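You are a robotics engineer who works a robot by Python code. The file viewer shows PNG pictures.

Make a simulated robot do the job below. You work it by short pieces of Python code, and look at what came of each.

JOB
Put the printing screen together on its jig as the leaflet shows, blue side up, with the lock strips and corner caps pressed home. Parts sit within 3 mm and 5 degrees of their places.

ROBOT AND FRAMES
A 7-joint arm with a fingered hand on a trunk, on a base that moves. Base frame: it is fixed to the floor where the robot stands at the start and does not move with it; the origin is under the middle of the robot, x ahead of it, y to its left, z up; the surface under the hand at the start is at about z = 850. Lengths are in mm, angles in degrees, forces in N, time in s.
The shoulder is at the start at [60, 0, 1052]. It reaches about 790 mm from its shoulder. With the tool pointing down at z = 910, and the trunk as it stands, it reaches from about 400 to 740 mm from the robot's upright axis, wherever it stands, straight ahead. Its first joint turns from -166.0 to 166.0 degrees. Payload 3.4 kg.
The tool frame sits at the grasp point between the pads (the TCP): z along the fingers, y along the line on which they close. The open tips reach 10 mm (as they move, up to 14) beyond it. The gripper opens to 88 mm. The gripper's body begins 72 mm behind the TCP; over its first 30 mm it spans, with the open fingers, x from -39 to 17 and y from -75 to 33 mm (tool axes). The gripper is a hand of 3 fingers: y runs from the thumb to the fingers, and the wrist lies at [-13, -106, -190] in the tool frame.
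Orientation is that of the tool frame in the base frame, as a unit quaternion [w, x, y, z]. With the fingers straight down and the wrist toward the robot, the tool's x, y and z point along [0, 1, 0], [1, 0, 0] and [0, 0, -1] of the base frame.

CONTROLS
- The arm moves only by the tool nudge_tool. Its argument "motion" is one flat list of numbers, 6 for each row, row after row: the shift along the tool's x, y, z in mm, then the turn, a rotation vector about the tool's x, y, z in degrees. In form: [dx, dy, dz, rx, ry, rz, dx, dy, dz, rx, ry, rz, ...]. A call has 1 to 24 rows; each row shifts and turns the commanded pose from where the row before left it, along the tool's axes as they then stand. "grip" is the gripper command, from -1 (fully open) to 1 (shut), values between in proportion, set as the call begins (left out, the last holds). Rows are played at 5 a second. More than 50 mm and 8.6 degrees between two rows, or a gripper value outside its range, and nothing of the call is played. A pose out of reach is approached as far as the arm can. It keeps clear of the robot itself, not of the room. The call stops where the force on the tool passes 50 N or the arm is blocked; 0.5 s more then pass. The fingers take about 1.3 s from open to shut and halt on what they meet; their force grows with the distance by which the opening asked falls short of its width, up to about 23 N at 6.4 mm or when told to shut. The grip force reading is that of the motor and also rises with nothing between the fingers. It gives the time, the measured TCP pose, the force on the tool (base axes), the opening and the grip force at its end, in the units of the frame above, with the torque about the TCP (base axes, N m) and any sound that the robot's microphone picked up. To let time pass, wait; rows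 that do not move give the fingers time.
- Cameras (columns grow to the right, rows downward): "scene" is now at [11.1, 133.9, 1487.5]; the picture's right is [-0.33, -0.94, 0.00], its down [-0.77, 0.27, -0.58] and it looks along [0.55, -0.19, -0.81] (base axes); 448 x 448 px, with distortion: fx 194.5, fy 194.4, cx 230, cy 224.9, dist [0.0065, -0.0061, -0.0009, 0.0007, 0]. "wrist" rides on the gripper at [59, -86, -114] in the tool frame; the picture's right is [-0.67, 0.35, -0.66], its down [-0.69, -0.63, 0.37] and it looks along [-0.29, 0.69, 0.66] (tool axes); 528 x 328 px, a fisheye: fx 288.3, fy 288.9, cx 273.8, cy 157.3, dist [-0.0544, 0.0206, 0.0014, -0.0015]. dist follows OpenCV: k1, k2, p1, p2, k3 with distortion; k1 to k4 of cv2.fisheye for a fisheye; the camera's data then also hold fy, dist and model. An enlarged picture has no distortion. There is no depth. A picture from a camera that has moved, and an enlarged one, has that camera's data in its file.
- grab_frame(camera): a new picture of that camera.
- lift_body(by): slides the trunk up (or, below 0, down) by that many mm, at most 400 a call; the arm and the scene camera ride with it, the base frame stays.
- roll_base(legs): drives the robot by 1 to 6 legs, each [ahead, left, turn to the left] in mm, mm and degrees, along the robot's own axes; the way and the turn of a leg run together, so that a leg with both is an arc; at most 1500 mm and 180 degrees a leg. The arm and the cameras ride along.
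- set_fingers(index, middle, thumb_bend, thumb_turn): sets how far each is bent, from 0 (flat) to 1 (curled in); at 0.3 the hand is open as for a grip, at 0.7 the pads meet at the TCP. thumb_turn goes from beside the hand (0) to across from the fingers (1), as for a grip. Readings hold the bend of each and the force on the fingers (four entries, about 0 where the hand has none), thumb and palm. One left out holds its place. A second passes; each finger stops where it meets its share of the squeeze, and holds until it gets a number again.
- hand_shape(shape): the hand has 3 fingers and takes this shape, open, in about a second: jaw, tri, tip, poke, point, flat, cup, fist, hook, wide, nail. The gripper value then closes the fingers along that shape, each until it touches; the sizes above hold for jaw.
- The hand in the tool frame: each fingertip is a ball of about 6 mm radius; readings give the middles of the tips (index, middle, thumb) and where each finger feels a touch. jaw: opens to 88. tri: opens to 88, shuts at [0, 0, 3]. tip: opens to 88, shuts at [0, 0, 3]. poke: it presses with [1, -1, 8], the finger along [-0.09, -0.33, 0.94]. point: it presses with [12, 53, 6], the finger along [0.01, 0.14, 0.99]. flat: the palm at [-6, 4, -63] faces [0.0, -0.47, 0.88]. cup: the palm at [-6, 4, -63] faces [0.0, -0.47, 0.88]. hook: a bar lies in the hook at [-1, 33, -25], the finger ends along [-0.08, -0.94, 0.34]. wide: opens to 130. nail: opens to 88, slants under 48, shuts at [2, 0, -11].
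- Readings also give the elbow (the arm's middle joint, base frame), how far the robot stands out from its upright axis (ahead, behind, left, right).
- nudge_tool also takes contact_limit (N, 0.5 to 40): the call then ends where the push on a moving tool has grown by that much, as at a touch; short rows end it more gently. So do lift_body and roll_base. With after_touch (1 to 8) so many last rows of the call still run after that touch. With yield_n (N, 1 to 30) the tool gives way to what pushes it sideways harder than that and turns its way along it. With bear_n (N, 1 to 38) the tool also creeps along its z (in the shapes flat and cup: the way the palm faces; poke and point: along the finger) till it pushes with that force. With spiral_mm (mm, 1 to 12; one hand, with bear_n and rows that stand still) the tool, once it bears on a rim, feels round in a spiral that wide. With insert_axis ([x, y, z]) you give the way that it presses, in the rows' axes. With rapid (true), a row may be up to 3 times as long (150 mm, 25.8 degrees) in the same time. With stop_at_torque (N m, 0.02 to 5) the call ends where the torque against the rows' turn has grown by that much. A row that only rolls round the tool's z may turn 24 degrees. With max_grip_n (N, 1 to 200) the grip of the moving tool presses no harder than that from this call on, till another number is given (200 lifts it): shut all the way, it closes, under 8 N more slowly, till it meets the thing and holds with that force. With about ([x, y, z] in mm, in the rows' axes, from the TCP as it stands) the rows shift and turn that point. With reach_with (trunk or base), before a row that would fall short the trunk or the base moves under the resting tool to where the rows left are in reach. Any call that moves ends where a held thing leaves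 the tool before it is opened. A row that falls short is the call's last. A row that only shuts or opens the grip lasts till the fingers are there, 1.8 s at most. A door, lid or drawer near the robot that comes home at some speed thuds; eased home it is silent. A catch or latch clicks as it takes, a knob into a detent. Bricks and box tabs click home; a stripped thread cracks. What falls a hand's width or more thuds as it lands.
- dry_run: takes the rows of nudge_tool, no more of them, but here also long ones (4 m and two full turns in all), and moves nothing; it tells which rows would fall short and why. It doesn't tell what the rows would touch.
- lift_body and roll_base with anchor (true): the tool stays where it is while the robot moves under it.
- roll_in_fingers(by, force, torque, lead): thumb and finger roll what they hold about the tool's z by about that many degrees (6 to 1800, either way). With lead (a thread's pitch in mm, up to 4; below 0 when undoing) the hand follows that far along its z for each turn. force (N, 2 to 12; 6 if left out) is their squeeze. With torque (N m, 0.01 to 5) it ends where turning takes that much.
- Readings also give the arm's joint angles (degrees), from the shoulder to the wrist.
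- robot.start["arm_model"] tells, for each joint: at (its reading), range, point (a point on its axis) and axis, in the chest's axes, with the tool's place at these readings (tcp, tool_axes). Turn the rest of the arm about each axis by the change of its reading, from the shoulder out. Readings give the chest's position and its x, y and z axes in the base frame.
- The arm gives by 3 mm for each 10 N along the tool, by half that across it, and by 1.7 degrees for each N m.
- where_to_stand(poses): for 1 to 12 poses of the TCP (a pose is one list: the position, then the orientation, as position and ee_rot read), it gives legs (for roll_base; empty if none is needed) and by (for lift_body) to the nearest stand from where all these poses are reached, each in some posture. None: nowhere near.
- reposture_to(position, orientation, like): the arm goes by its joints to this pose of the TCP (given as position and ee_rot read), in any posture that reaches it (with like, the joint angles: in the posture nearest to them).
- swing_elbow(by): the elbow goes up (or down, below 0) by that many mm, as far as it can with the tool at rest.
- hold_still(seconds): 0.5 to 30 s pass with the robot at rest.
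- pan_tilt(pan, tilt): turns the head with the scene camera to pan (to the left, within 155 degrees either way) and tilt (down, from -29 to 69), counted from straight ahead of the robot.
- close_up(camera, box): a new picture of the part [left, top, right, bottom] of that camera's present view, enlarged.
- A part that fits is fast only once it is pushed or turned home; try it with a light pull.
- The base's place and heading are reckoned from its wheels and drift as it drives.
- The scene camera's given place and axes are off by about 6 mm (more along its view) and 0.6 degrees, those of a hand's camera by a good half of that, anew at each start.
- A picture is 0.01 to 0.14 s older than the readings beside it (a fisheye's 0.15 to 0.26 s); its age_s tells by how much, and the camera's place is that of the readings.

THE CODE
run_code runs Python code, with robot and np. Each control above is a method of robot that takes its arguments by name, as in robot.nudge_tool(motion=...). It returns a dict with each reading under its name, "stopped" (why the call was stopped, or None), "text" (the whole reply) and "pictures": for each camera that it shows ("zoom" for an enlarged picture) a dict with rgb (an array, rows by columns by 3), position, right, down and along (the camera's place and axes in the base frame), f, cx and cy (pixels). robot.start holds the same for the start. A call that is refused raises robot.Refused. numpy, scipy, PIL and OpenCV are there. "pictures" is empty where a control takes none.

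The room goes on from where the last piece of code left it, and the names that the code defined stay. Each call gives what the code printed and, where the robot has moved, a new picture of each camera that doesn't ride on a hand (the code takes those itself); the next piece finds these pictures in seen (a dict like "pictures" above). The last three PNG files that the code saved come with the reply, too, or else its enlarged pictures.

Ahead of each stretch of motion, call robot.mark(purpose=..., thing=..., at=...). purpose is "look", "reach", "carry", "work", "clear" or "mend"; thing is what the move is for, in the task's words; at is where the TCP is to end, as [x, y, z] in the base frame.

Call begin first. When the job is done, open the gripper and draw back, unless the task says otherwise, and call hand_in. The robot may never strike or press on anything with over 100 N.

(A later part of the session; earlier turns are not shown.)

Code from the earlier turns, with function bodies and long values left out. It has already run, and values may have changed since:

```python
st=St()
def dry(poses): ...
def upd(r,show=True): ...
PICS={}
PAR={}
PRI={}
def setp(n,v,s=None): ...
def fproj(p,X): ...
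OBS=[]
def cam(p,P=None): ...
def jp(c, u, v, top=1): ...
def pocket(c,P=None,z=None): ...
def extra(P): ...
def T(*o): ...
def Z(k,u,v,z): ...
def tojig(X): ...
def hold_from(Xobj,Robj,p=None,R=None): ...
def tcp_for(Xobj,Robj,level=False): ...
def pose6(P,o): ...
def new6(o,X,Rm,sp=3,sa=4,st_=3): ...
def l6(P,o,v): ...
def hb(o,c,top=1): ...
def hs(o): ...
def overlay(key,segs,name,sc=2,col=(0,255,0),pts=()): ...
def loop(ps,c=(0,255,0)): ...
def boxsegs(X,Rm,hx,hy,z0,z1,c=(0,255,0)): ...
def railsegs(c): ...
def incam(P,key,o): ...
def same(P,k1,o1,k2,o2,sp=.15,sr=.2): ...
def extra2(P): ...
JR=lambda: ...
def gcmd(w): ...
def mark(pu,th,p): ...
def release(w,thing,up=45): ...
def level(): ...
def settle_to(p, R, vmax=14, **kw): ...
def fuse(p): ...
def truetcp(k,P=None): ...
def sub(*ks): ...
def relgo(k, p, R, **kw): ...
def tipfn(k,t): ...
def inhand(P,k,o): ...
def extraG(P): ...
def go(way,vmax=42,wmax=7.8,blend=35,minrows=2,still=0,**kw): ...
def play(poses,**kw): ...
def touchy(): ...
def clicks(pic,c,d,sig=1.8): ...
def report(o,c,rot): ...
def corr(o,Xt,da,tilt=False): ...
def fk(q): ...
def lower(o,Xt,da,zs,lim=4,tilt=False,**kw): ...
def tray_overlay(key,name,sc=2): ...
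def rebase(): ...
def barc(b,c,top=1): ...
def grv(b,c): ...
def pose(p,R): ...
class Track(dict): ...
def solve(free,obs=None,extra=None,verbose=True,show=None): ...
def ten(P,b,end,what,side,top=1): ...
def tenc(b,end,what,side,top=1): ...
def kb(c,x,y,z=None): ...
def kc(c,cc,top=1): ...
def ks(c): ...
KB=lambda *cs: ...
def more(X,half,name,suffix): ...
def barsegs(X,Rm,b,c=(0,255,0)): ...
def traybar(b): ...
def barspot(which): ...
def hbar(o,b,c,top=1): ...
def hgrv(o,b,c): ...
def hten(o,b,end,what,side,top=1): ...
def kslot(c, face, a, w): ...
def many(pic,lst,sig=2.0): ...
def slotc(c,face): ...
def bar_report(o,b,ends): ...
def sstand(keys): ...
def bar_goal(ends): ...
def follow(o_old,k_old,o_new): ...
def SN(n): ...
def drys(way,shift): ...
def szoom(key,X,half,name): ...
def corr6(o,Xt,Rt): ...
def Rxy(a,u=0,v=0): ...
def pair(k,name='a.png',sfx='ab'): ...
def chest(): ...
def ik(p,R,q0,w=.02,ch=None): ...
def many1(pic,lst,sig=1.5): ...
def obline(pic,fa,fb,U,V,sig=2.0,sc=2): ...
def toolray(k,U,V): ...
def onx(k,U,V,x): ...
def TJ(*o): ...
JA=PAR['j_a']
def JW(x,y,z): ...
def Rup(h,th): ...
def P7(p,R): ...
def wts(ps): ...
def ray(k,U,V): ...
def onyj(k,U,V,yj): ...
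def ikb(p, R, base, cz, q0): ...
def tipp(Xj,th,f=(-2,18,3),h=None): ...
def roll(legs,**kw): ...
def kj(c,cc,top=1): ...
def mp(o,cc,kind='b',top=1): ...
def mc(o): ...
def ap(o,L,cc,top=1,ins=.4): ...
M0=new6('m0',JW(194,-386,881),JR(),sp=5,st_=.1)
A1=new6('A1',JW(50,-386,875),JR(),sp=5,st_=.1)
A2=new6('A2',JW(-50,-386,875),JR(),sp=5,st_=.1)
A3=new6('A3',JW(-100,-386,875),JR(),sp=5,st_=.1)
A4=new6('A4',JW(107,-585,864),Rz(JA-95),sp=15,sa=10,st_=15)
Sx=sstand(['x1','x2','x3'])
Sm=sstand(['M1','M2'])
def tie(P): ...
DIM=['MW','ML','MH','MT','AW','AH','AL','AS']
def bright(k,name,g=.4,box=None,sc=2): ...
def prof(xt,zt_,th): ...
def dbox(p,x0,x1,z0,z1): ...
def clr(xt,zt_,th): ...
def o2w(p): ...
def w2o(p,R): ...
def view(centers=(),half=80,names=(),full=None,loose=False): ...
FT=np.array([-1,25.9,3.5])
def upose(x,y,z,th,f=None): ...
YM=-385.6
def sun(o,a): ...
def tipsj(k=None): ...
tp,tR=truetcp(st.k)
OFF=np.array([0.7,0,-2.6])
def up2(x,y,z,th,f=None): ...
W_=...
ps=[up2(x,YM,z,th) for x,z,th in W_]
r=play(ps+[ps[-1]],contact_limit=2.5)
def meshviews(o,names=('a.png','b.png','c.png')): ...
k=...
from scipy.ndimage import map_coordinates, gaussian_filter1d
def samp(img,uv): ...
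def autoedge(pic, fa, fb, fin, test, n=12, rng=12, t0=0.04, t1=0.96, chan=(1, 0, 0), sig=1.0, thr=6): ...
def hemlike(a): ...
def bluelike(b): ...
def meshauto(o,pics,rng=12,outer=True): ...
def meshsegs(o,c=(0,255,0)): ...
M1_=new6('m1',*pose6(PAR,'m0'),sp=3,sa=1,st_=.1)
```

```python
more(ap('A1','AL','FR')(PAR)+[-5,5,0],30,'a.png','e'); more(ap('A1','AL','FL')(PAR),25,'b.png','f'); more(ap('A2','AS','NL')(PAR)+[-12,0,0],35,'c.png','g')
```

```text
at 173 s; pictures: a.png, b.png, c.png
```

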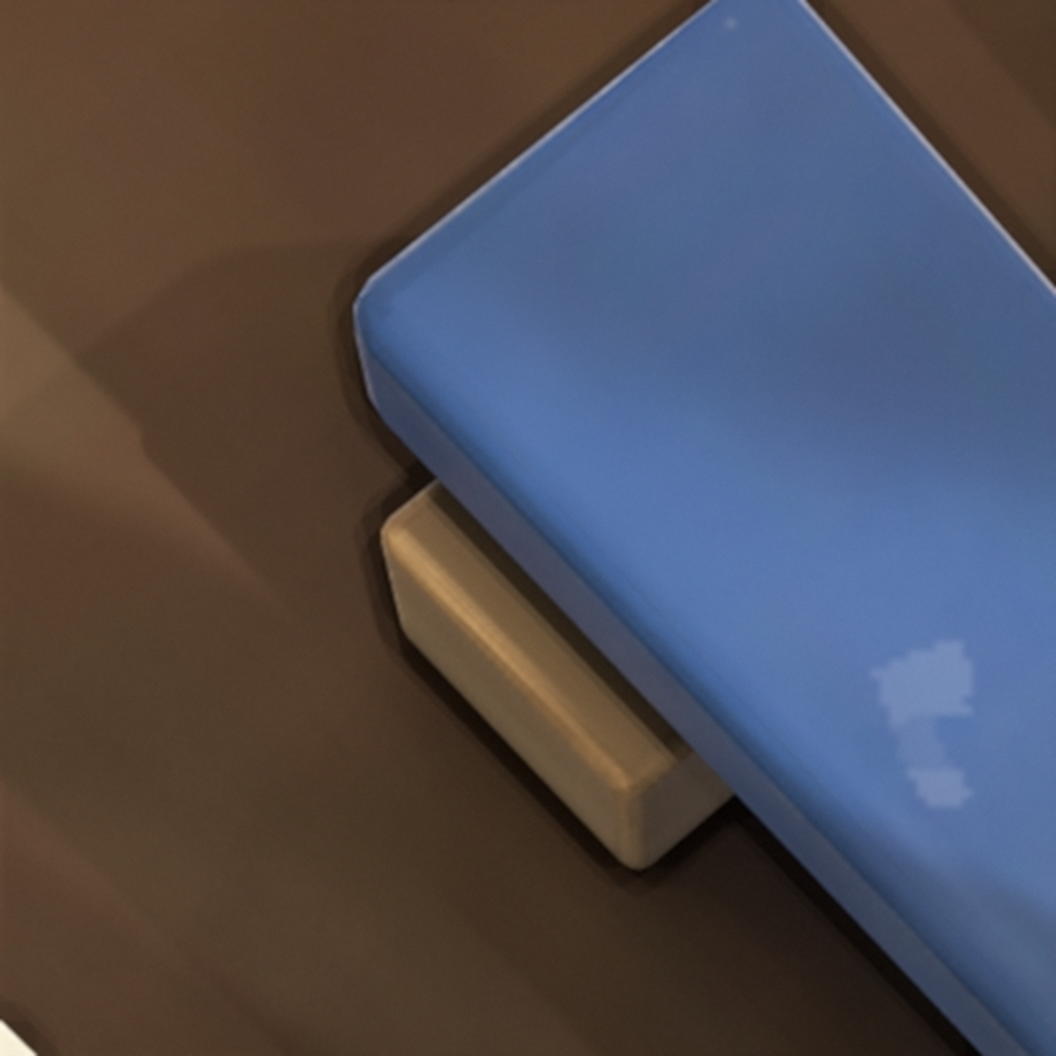

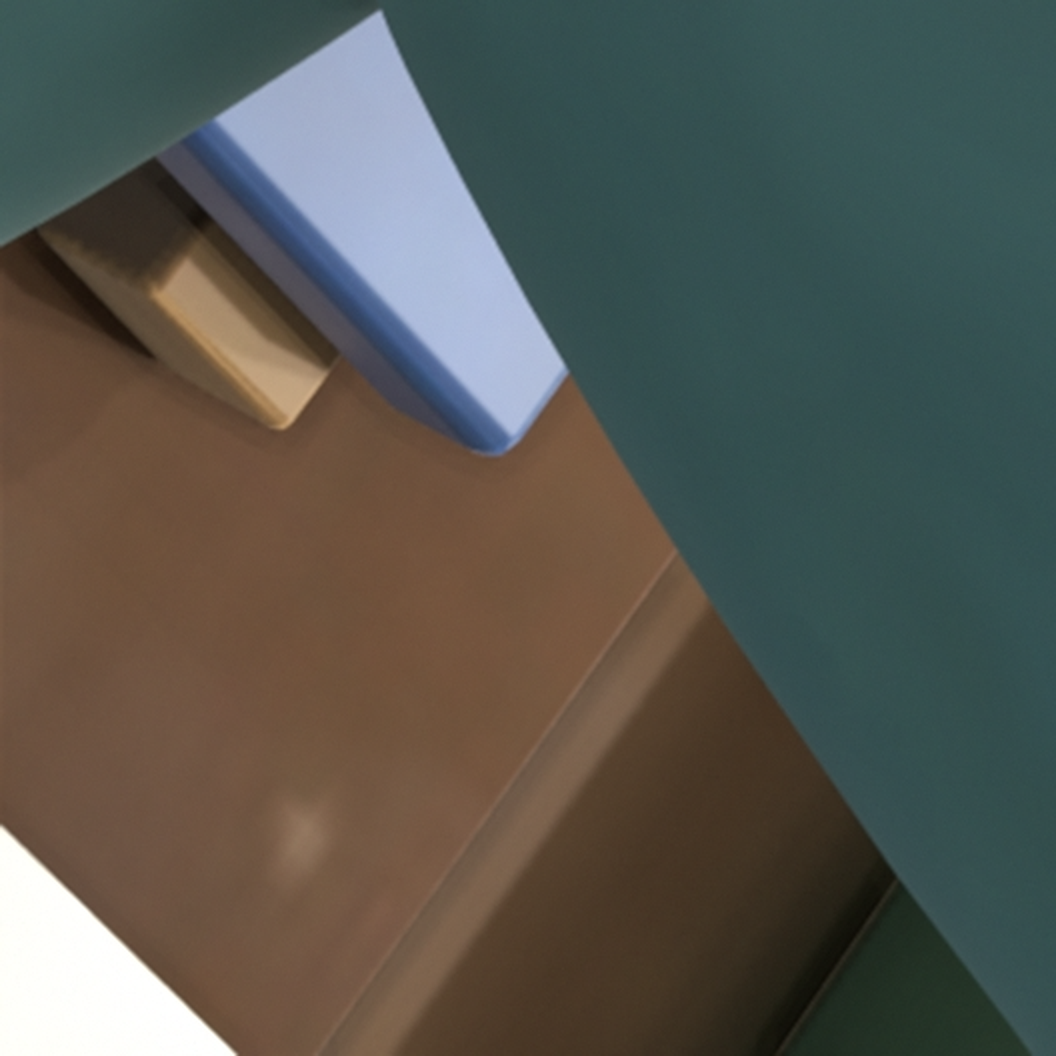

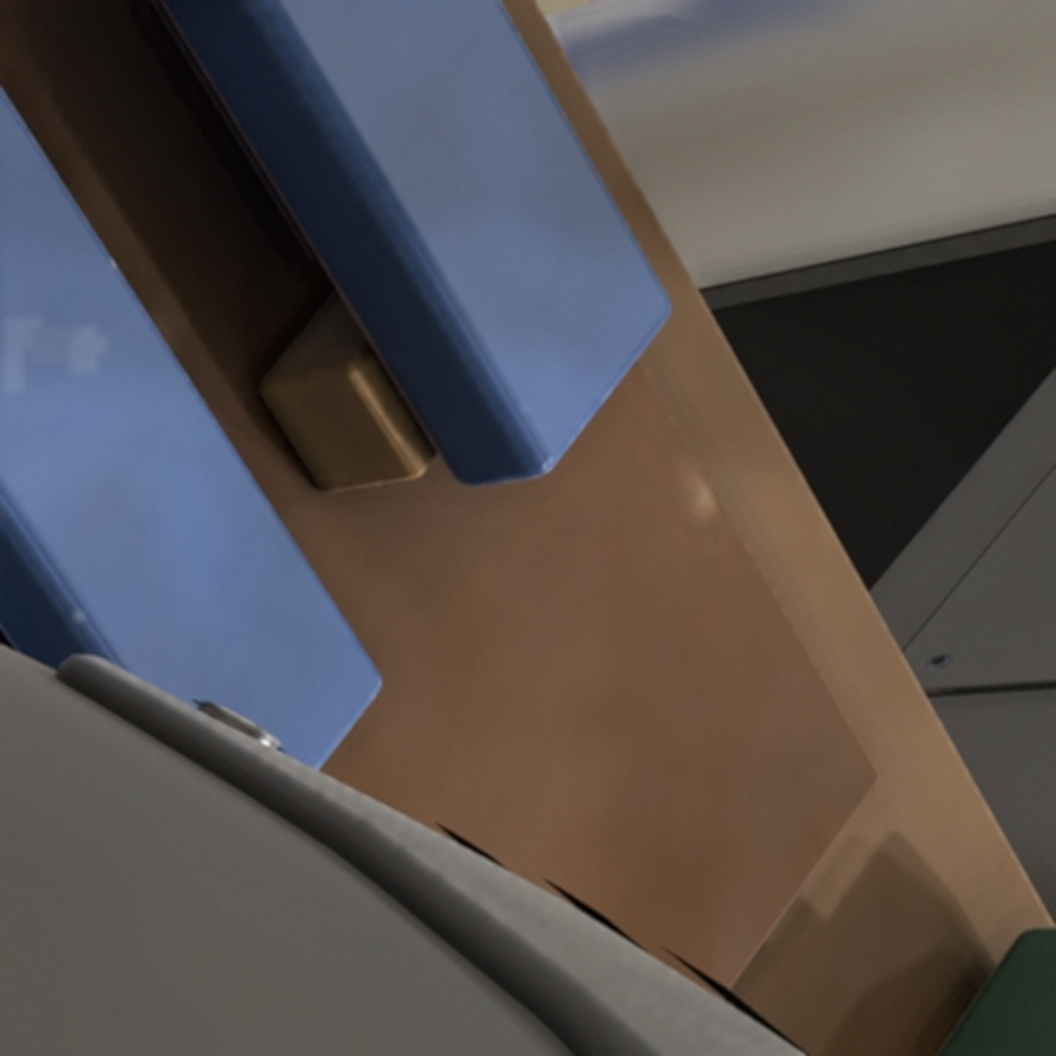

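```python
many('w62e',[(ap('A1','AL','FR'),(360,298)),(ap('A1','AL','FR',0),(374,406))],sig=4)
many('w62f',[(ap('A1','AL','FL'),(503,456)),(ap('A1','AL','FL',0),(395,408))],sig=4)
many('w62g',[(ap('A2','AS','NL'),(383,682)),(ap('A3','AS','NL'),(672,308)),(ap('A3','AS','FL'),(547,474)),(ap('A3','AS','FL',0),(462,483))],sig=3)
obline('w62e',ap('A1','AL','NR'),ap('A1','AL','NL'),930,142,sig=3)
ALLM=st.S+SN(61)+SN(57)+Sx+Sm+SN(15)+M0+M1_+A1+A2+A3+A4+DIM+['SUN','SUNx','SUNy']
def tie2(P): return [(P['m1_z']-P['m0_z'])/.05]
PRI['m1_z']=(881.3,3)
solve(ALLM,sub('w62','w61','w57','x1','x2','x3','M1','M2','w15'),extra=[tie,tie2],show=st.S+DIM)
for o in ('m0','m1','A1','A2','A3'): print(o,tojig(pose6(PAR,o)[0]).round(1),round(PAR[o+'_a']-JA,2))
print(tipsj()); print(tojig(o2w(st.cp+st.cR@FT)))
```

```text
e62_dx=-2.12(0.46), e62_dy=-3.76(0.78), e62_dz=-2.35(0.56), e62_rx=-0.01(0.06), e62_ry=0.03(0.07), e62_rz=-0.40(0.09), MW=174.15(0.79), ML=254.40(0.67), MH=17.46(0.07), MT=1.57(0.39), AW=23.23(0.25), AH=8.33(0.33), AL=246.34(0.71), AS=166.60(0.95)
rms 0.35 []
m0 [ 193.5 -385.5  881.6] 0.04
m1 [ 195.7 -386.1  881.6] -0.08
A1 [  48.1 -385.9  876.2] 0.29
A2 [ -51.1 -386.2  875.8] -0.41
A3 [-101.1 -386.1  875.8] -0.5
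[[  82.6 -392.8  877.3]
 [  81.4 -378.9  876.5]
 [ 125.6 -388.   908.6]]
[  81.6 -386.2  879.2]
at 173 s; pictures: none, as the robot has not moved
```

```python
OFF=np.array([-0.4,0,2.3])
def clr(xt,zt_,th):
    p=prof(xt,zt_,th); return float(round(dbox(p,36.6,59.6,868,876.4),1)),float(round(dbox(p,91.1,300,880,881.6),1)),float(round((p[:,1]-p[:,2]).min()-858.55,1))
W_=[(83.3,874.5,54.7),(86,871,53.8),(90,868,51.8),(95,866.6,48.3),(99.5,866.2,44.3),(103,866.2,40.5)]
print([clr(*w) for w in W_])
ps=[up2(x,YM,z,th) for x,z,th in W_]
assert dry(ps).startswith('every')
mark('reach','mesh',ps[-1][0]); st.e0=st.cp-st.p
r=play(ps+[ps[-1]],contact_limit=3.5); print(r['finger forces'],r['fingertips'])
k=view([JW(90,YM,875),mp('m1','NR')(PAR),mp('m1','NL')(PAR),ap('A1','AL','FR')(PAR)],half=[60,45,35,40],names=['b.png'],full='a.png')
M2_=new6('m2',*pose6(PAR,'m1'),sp=3,sa=1,st_=.5); setp('m2_z',PAR['m0_z'],.3)
for rg in (25,8):
    meshauto('m2',[k+'a',k+'b',k+'c'],rg); solve(st.S+M2_,sub(k),verbose=rg==8)
print(tojig(pose6(PAR,'m2')[0]).round(1),round(PAR['m2_a']-JA,2)); print(tipsj())
```

```text
[(6.3, 3.5, 10.0), (5.1, 4.1, 6.5), (4.5, 3.9, 3.5), (4.6, 2.5, 2.1), (4.7, 1.1, 1.7), (5.4, 0.1, 1.7)]
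t 174.6 stop: stopped in row 4: the force on the tool changed by as much as was asked; the commanded pose now lies on the row's line, as far along as the tool got | p [ 513.  -467.3  891.4] yaw 172.1 tz [34.2 -4.7] | F [-0.2, -0.6, 1.9] T [0.03, 0.08, 0.02] w 40.7 g 0.1 | cmd-meas [0. 0. 0.]
    ['touch: [-, [-9.8, 48.9, -19.7], -]', "joints allow a turn about the tool's z of: [30.0, -270.0]", "stopped in row 4: the force on the tool changed by as much as was asked; the commanded pose now lies on the row's line, as far along as the tool got"]
[0.1, 2.4, 0.1, 0.0, 0.1, 0.0] [[4.6, 25.9, 3.7], [-8.9, 25.6, 3.1], [0.0, -27.3, 2.7]]
view w63
e63_dx=-2.52(1.41), e63_dy=-3.29(1.41), e63_dz=-1.18(0.39), m2_x=601.07(1.41), m2_y=-483.65(1.43), m2_z=881.61(0.30), m2_a=-8.23(0.10), m2_u=-0.03(0.14), m2_v=-0.11(0.18)
rms 0.28 []
[ 195.3 -385.9  881.6] -0.11
[[  86.7 -391.   871.3]
 [  86.5 -377.5  871.9]
 [ 128.5 -386.5  904.2]]
at 175 s; pictures: scene, a.png, b.png
```

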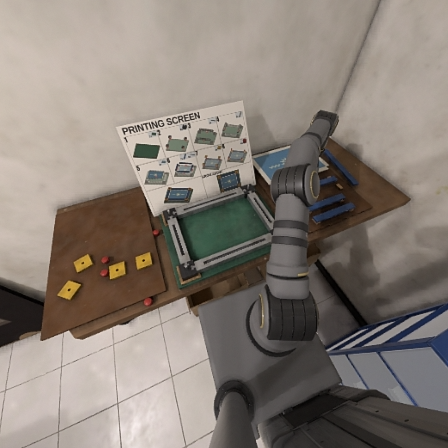

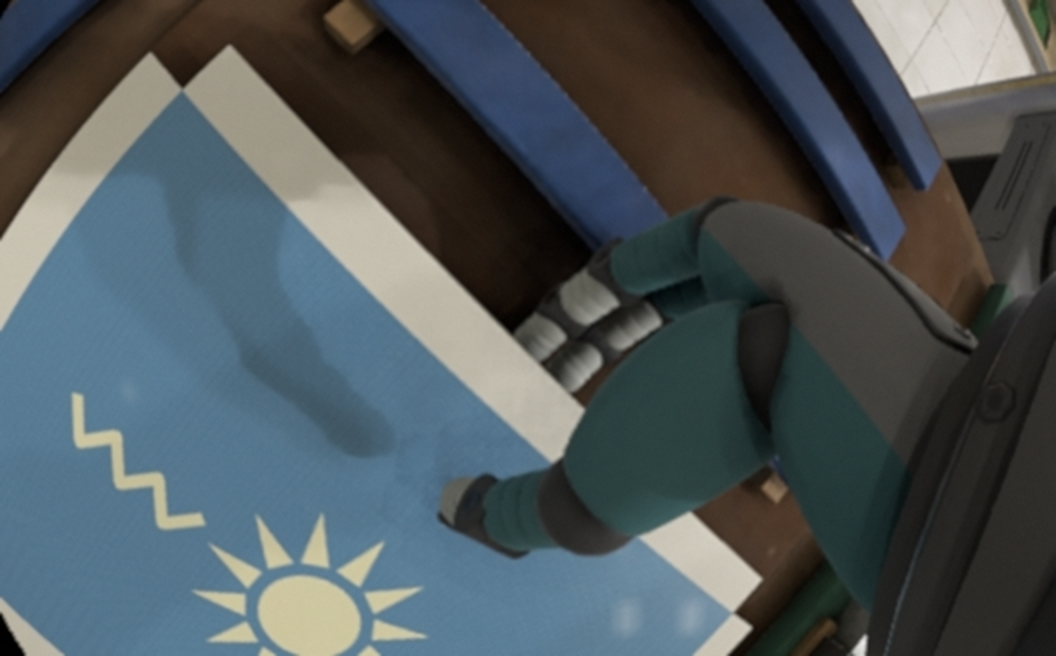

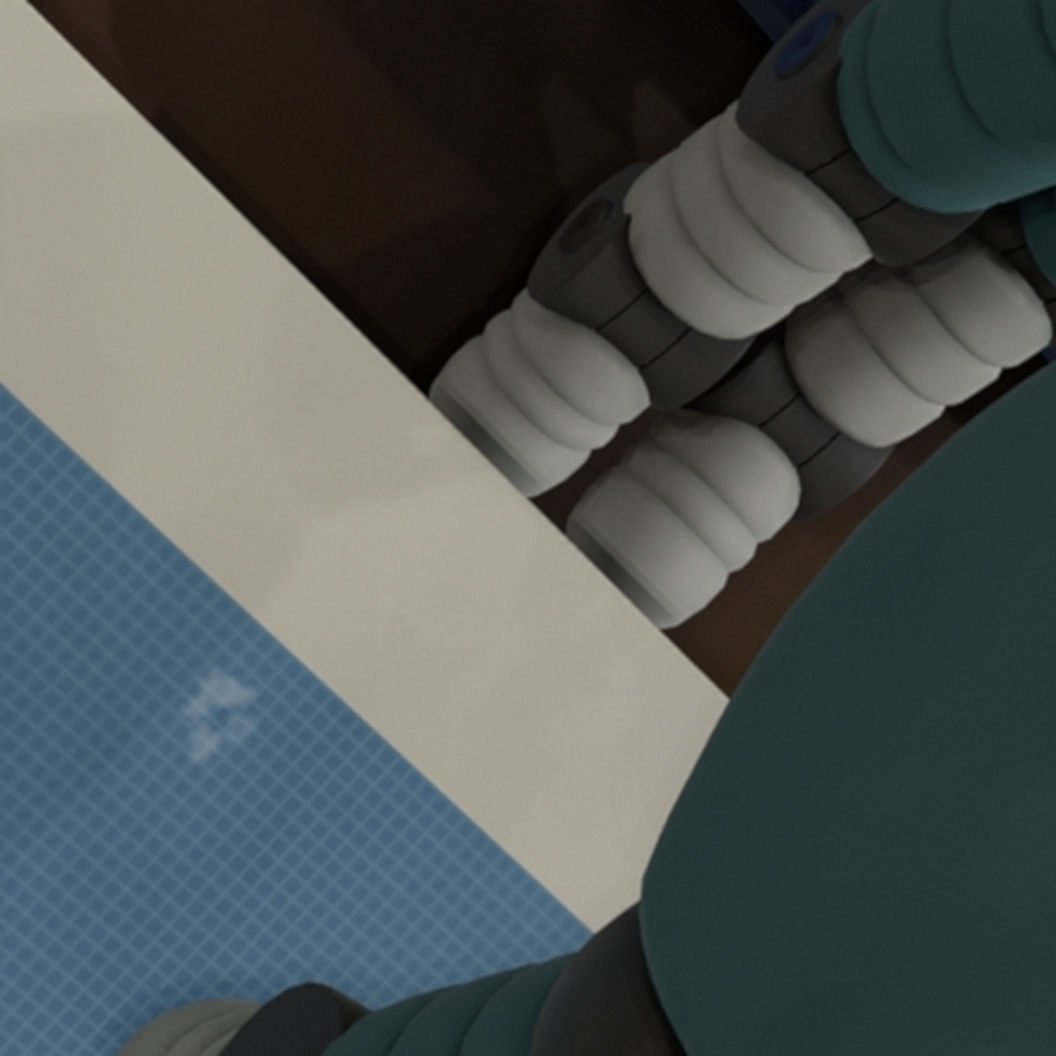

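```python
tp,tR=truetcp(st.k); print('touch at',tojig(tp+tR@np.array([-9.8,48.9,-19.7])).round(1),'th',np.degrees(np.arcsin(-tR[2,2])))
more((190,25),45,'a.png','e'); more((385,240),22,'b.png','f'); more((310,115),45,'c.png','g')
```

```text
touch at [  54.2 -376.6  876.1] th 52.896446853332385
at 175 s; pictures: a.png, b.png, c.png
```

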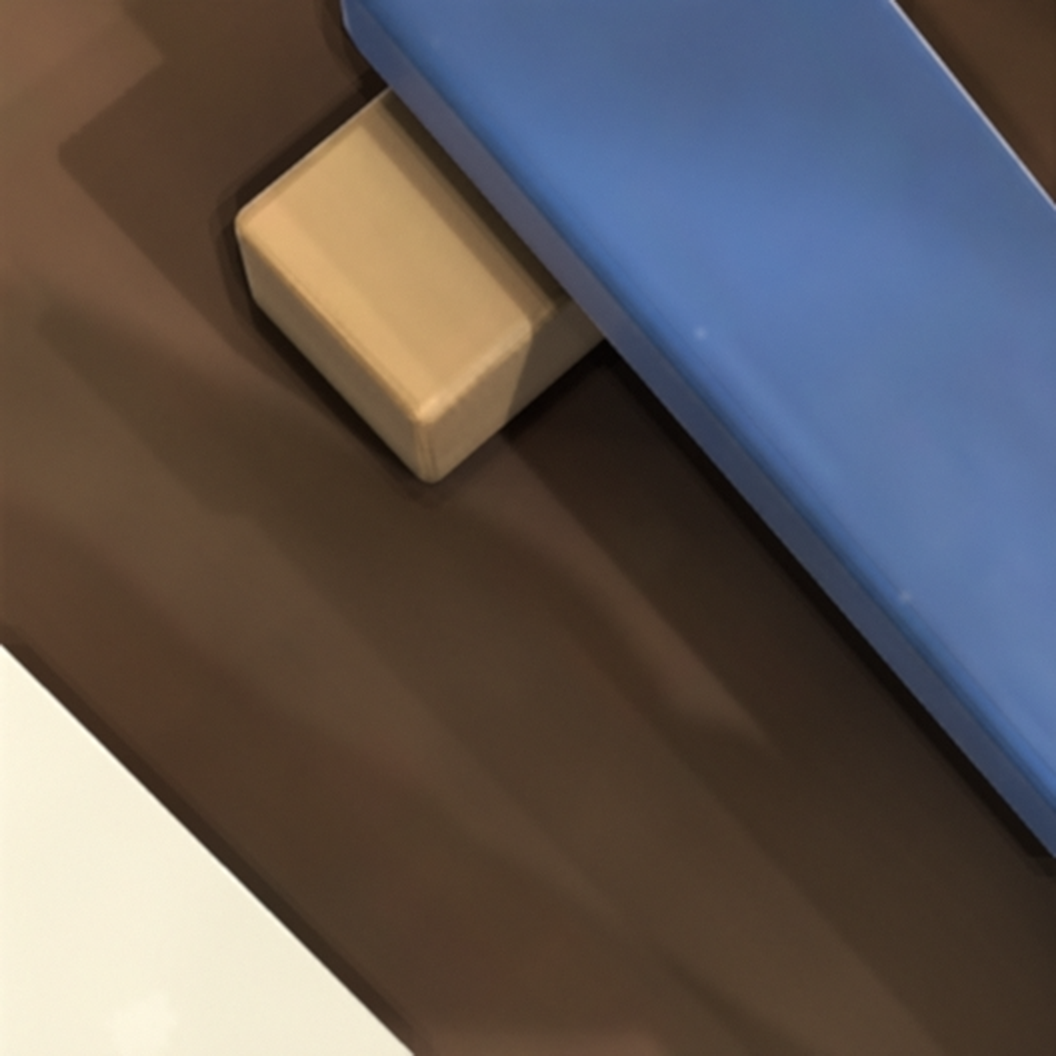

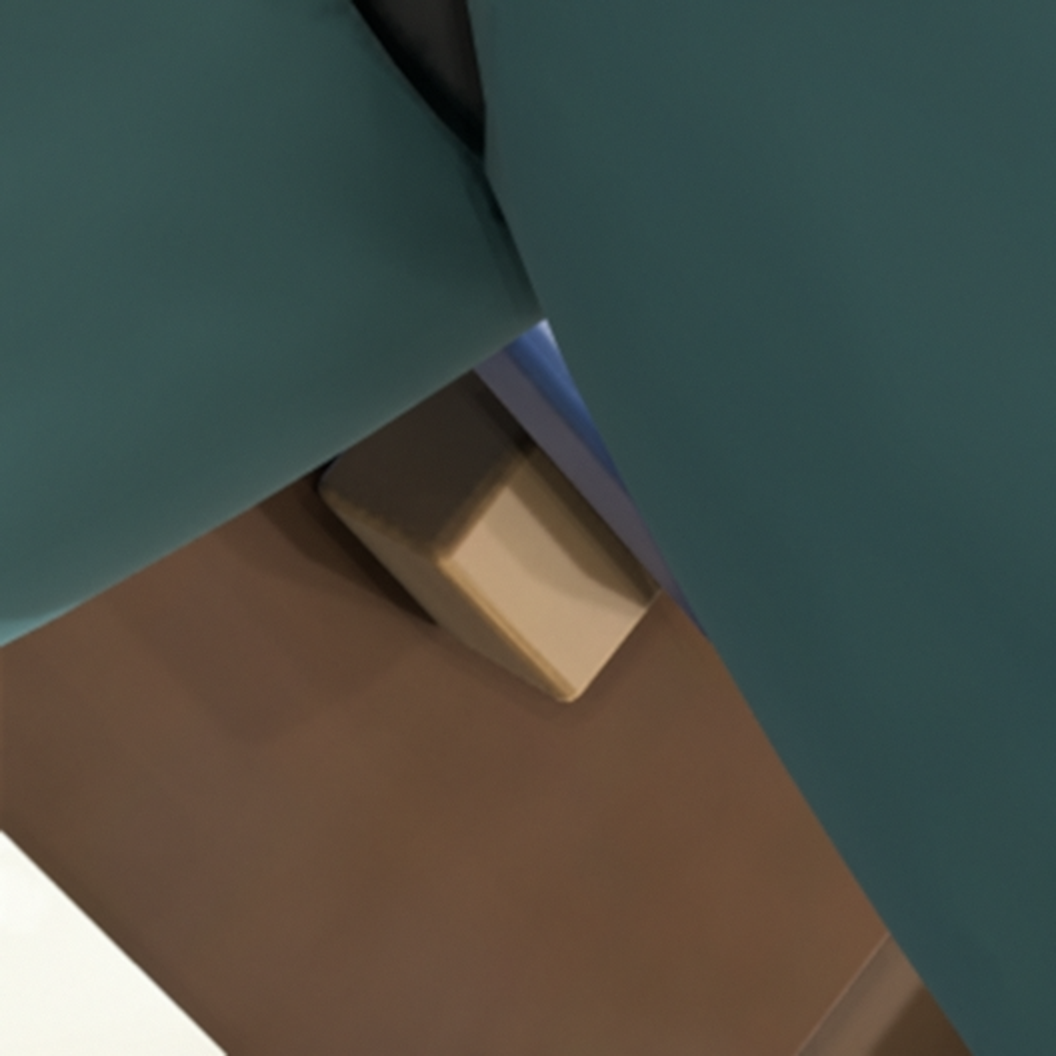

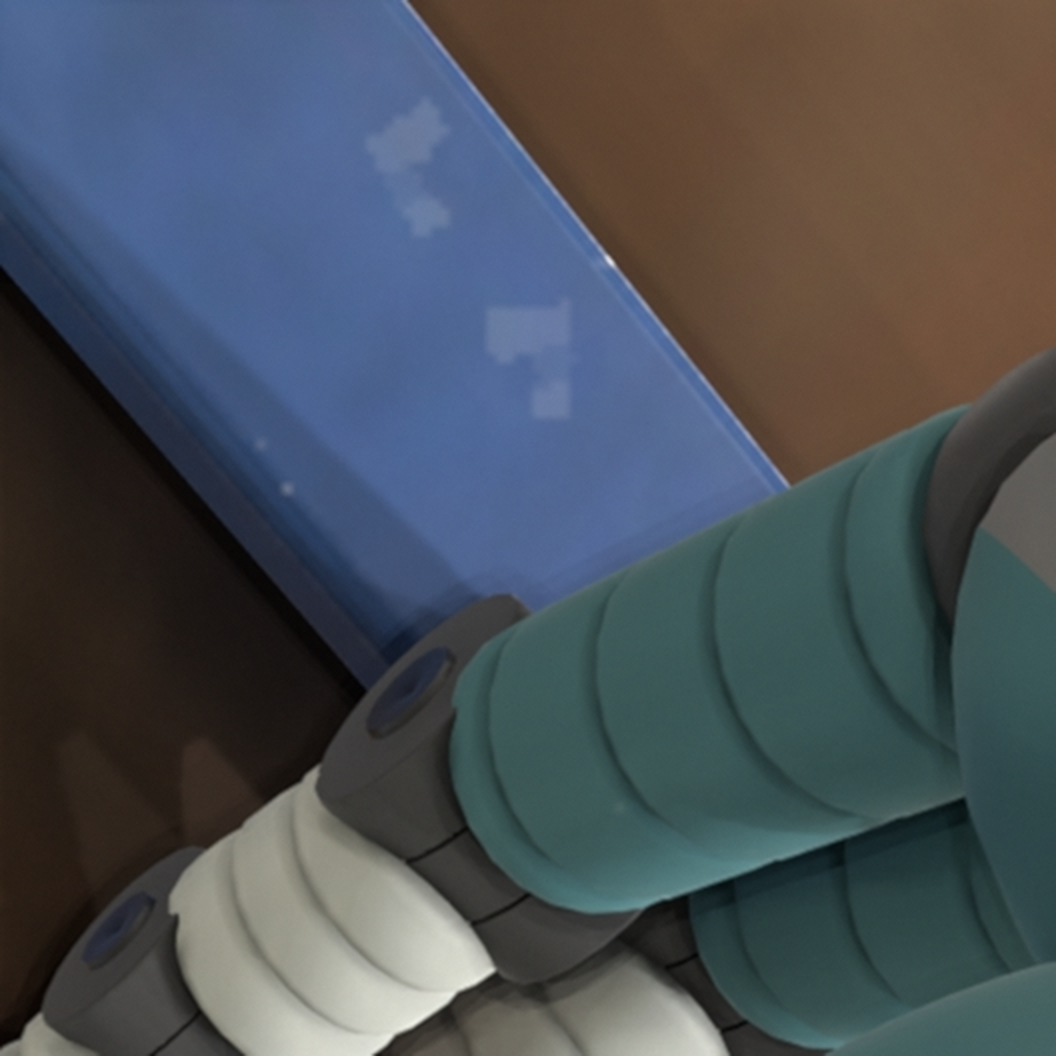

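```python
FP=np.array([[0,0],[8,-10.5],[16.8,-27],[-3,-62]]);FRad=[6,7,8,9.5]
def clr(xt,zt_,th):
    p=prof(xt,zt_,th); return float(round(dbox(p,30,54.5,868,876.2),1)),float(round(dbox(p,91.0,300,880,881.6),1)),float(round((p[:,1]-p[:,2]).min()-858.55,1))
cur=tipsj()[:2].mean(0); cm=tojig(o2w(st.cp+st.cR@FT)); print(cur,cm,clr(cur[0],cur[2],52.9))
OFF=np.array([cm[0]-cur[0],0,cm[2]-cur[2]-.4])
W_=[(89.5,871.8,53),(93,871,53),(96.5,869.2,52.5),(100,867.4,52),(103,866.5,51),(105.5,866.3,50),(107.5,866.3,49)]
print([clr(*w) for w in W_])
ps=[up2(x,YM,z,th) for x,z,th in W_]
assert dry(ps).startswith('every')
mark('reach','mesh',ps[-1][0]); st.e0=st.cp-st.p
r=play(ps+[ps[-1]],contact_limit=4); print(r['finger forces'],r['fingertips'])
def meshlook(old,new,zs=.3,ts=.5,half=(60,45,35),near=None):
    k=view([o2w(st.p+st.R@FT) if near is None else near,mp(old,'NR')(PAR),mp(old,'NL')(PAR)],half=list(half),names=['b.png'],full='a.png')
    M=new6(new,*pose6(PAR,old),sp=3,sa=1,st_=ts); PRI[new+'_z']=(PAR[old+'_z'],zs)
    for rg in (25,8):
        n=meshauto(new,[k+'a',k+'b',k+'c'],rg); solve(st.S+M,sub(k),verbose=rg==8)
    print(n,tojig(pose6(PAR,new)[0]).round(1),round(PAR[new+'_a']-JA,2)); print(tipsj())
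meshlook('m2','m3')
```

```text
[  86.6 -384.2  871.6] [  85.1 -384.8  873. ] (-0.8, 3.5, 7.0)
[(0.8, 2.2, 7.2), (2.8, 1.8, 6.5), (4.9, 2.3, 4.7), (7.8, 3.0, 2.9), (10.2, 2.7, 2.0), (12.3, 2.1, 1.8), (13.8, 1.6, 1.8)]
t 176.6 stop: None | p [ 532.8 -470.9  886. ] yaw 172.1 tz [37.9 -5.1] | F [-0.2, 0.3, 1.4] T [0.05, 0.04, -0.02] w 40.8 g 0.1 | cmd-meas [-0.5  0.1  0.9]
    ['touch: [-, [-9.6, 40.0, -1.9], -]', "joints allow a turn about the tool's z of: [20.0, -260.0]"]
[0.1, 1.4, 0.1, 0.0, 0.0, 0.0] [[4.6, 25.9, 3.7], [-8.9, 25.6, 3.1], [0.0, -27.3, 2.7]]
view w64
e64_dx=-3.06(1.44), e64_dy=-3.30(1.41), e64_dz=-1.26(0.37), m3_x=602.50(1.44), m3_y=-483.73(1.42), m3_z=881.65(0.30), m3_a=-8.05(0.10), m3_u=0.11(0.13), m3_v=-0.25(0.16)
rms 0.27 []
58 [ 196.7 -385.8  881.6] 0.07
[[ 107.3 -392.6  864. ]
 [ 107.1 -379.1  864.6]
 [ 146.2 -388.1  900.3]]
at 177 s; pictures: scene, a.png, b.png
```

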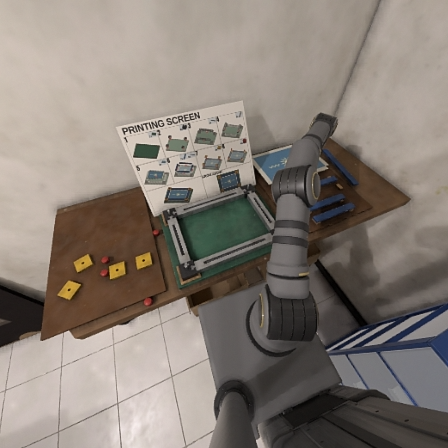

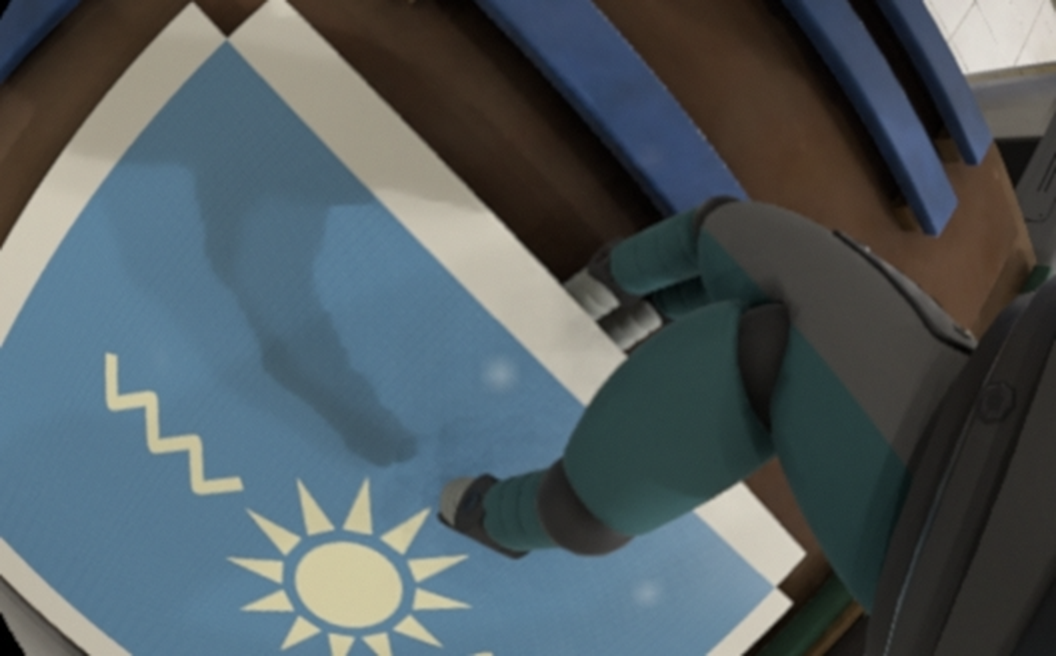

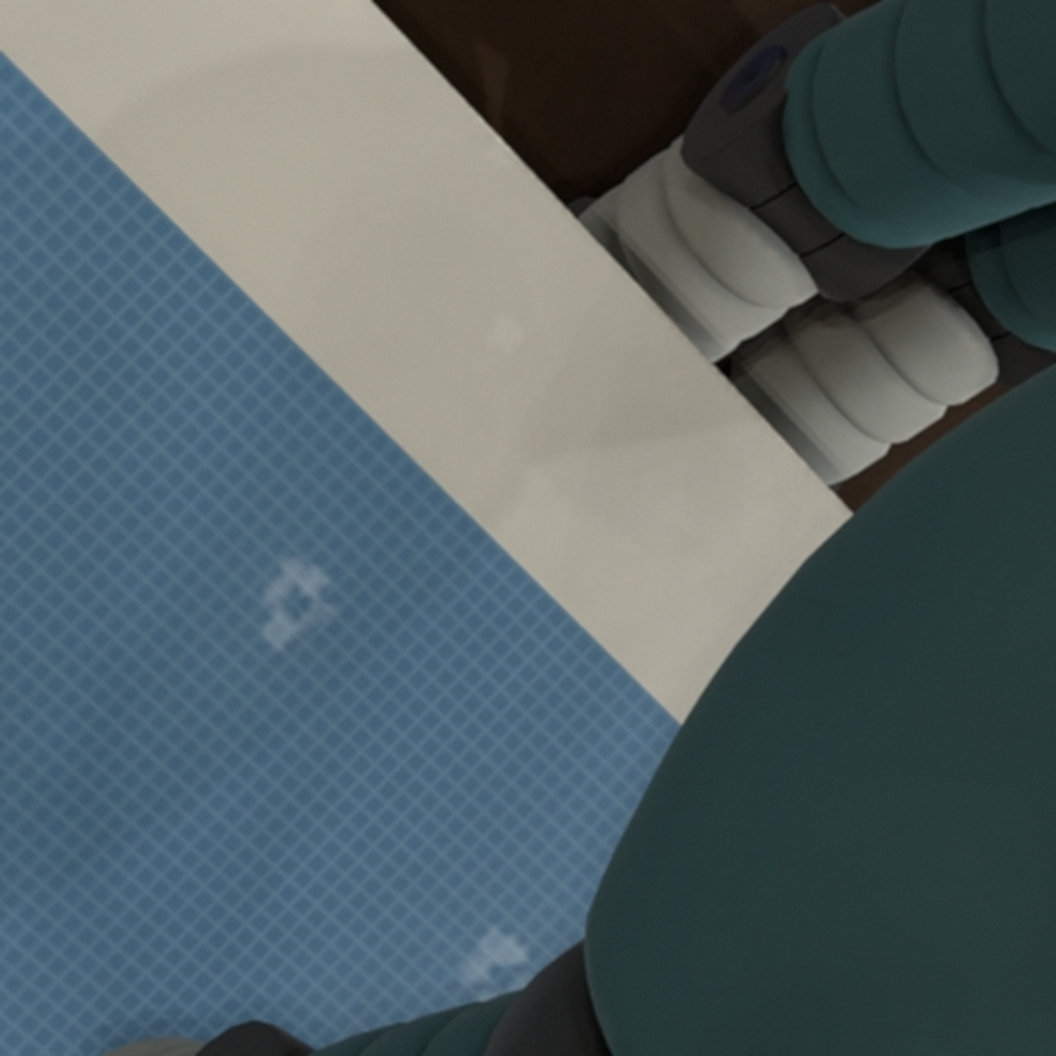

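```python
FP=np.array([[0,0],[9.8,-10.3],[17,-27],[-3,-62]]);FRad=[6,7,8,9.5]
cur=tipsj()[:2].mean(0); cm=tojig(o2w(st.cp+st.cR@FT)); print(cur,cm,clr(cur[0],cur[2],49))
OFF=np.array([cm[0]-cur[0],0,cm[2]-cur[2]-.3])
W_=[(107.3,866.5,46.5),(107.5,869,42),(107.5,871,37),(107.5,872.3,33)]
print([clr(*w) for w in W_])
ps=[up2(x,YM,z,th) for x,z,th in W_]
assert dry(ps).startswith('every')
mark('reach','mesh',ps[-1][0]); st.e0=st.cp-st.p
r=play(ps,contact_limit=5)
if not r['stopped']:
    r=upd(robot.set_fingers(thumb_bend=0.84)); print(r['bend'],r['finger forces'],r['fingertips'])
meshlook('m3','m4')
```

```text
[ 107.2 -385.9  864.3] [ 106.  -385.6  867.3] (12.9, 4.6, -0.2)
[(12.6, 3.5, 1.7), (11.6, 2.7, 3.1), (10.1, 2.5, 3.8), (8.7, 1.7, 4.1)]
t 177.9 stop: None | p [ 526.7 -470.7  897.2] yaw 172.3 tz [48.3 -6.5] | F [0.2, -0.1, -0.2] T [0.0, -0.03, 0.0] w 41.4 g 0.0 | cmd-meas [-0.1  0.7  1.4]
    ["joints allow a turn about the tool's z of: [80.0, -360.0]"]
t 179.2 stop: None | p [ 526.8 -470.7  897.2] yaw 172.3 tz [48.1 -6.7] | F [0.3, 0.6, -0.8] T [0.01, 0.0, 0.02] w 3.4 g 0.1 | cmd-meas [-0.2  0.7  1.4]
    ['mean force: [-0.13, -0.37, -0.29]']
[0.51, 0.51, 0.83, 1.0] [0.1, 0.0, 0.0, 0.0, 0.1, 0.0] [[4.6, 25.9, 3.7], [-8.9, 25.6, 3.1], [5.6, 11.3, -6.1]]
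view w65
e65_dx=-2.89(1.42), e65_dy=-3.35(1.41), e65_dz=-2.09(0.38), m4_x=603.31(1.42), m4_y=-483.53(1.42), m4_z=881.71(0.30), m4_a=-8.13(0.11), m4_u=-0.09(0.14), m4_v=0.01(0.16)
rms 0.67 []
58 [ 197.5 -385.5  881.7] -0.01
[[ 107.7 -392.6  871.2]
 [ 107.3 -379.1  871.7]
 [ 107.1 -393.5  888.7]]
at 179 s; pictures: scene, a.png, b.png
```

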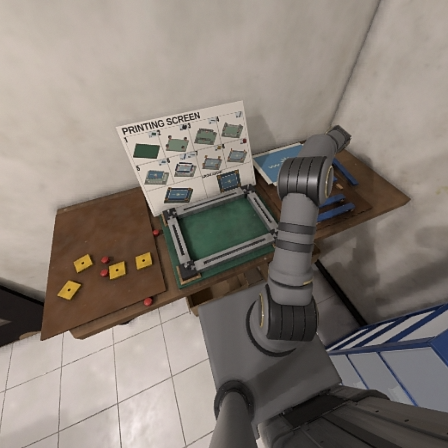

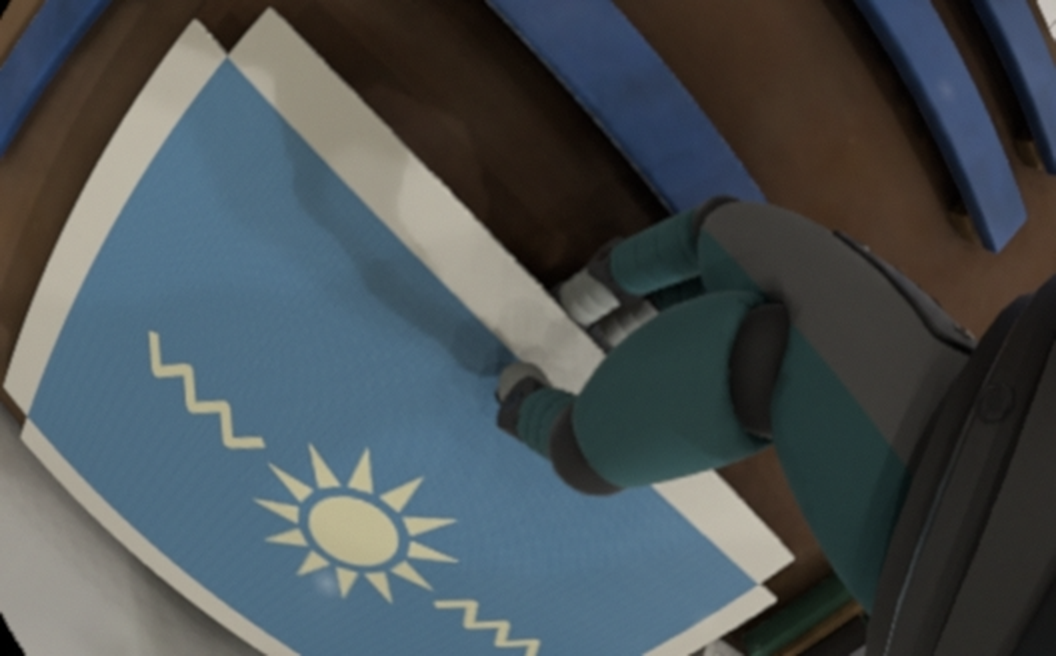

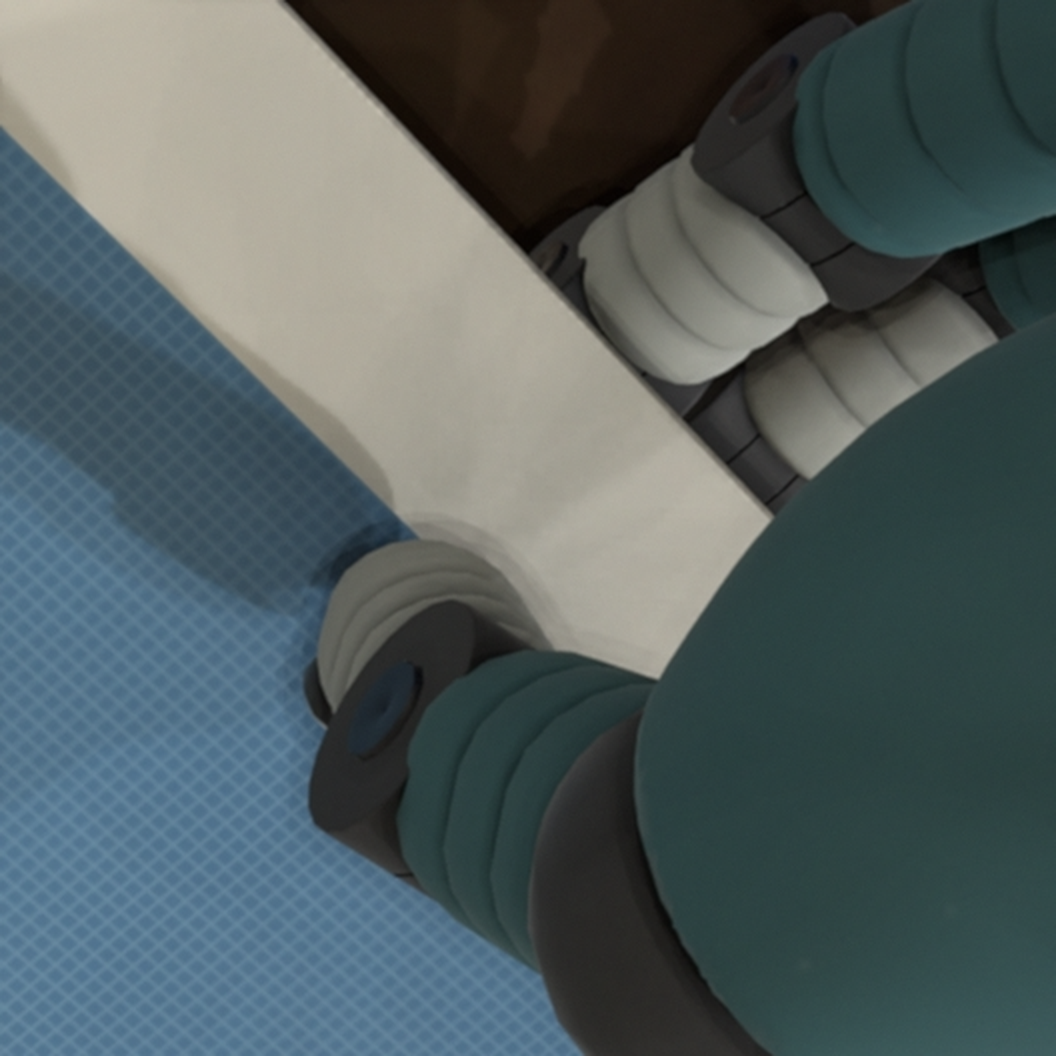

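```python
mark('reach','mesh',st.p)
r=upd(robot.set_fingers(thumb_bend=0.775)); print(r['bend'],r['finger forces'],r['fingertips'])
r=upd(robot.set_fingers(index=0.72,middle=0.72)); print(r['bend'],r['finger forces'],r['fingertips'])
meshlook('m4','m5',zs=5,ts=3)
```

```text
t 180.1 stop: None | p [ 526.8 -470.8  897.2] yaw 172.3 tz [48.1 -6.7] | F [0.0, 0.6, -0.1] T [-0.01, 0.0, 0.01] w 7.8 g 0.5 | cmd-meas [-0.2  0.8  1.4]
    ['mean force: [-0.09, -0.12, -0.3]']
[0.51, 0.51, 0.77, 1.0] [0.3, 0.0, 0.0, 0.0, 0.0, 0.1] [[4.6, 25.9, 3.7], [-8.9, 25.6, 3.1], [3.8, 4.9, -1.7]]
t 181.5 stop: None | p [ 526.8 -470.8  897.3] yaw 172.5 tz [48.2 -6.5] | F [0.2, -0.8, -0.2] T [-0.05, -0.05, 0.0] w 0.2 g 4.6 | cmd-meas [-0.2  0.8  1.3]
    ['mean force: [0.01, 0.14, -0.09]', 'touch: [[7.5, 16.3, -12.4], [-8.7, 7.8, 1.6], [3.0, 6.3, 1.2]]']
[0.61, 0.64, 0.75, 1.0] [2.4, 2.3, 0.1, 0.0, 4.8, 0.0] [[6.7, 14.2, 6.1], [-9.5, 11.7, 4.6], [3.3, 2.2, -0.8]]
view w66
Traceback (most recent call last):
  File "code149", line 4, in <module>
    meshlook('m4','m5',zs=5,ts=3)
    ~~~~~~~~^^^^^^^^^^^^^^^^^^^^^
  File "code147", line 16, in meshlook
    n=meshauto(new,[k+'a',k+'b',k+'c'],rg); solve(st.S+M,sub(k),verbose=rg==8)
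                                            ~~~~~^^^^^^^^^^^^^^^^^^^^^^^^^^^^^
  File "code52", line 35, in solve
    s=least_squares(res,np.array([PAR[n] for n in free]),jac,loss='soft_l1',f_scale=2.0,max_nfev=40,xtol=1e-7,ftol=1e-6)
  File "code52", line 27, in jac
    J=np.zeros((off[-1]+len(pr),len(x)));P=mk(x)
TypeError: 'numpy.float64' object cannot be interpreted as an integer
at 181 s; pictures: scene, a.png, b.png
```

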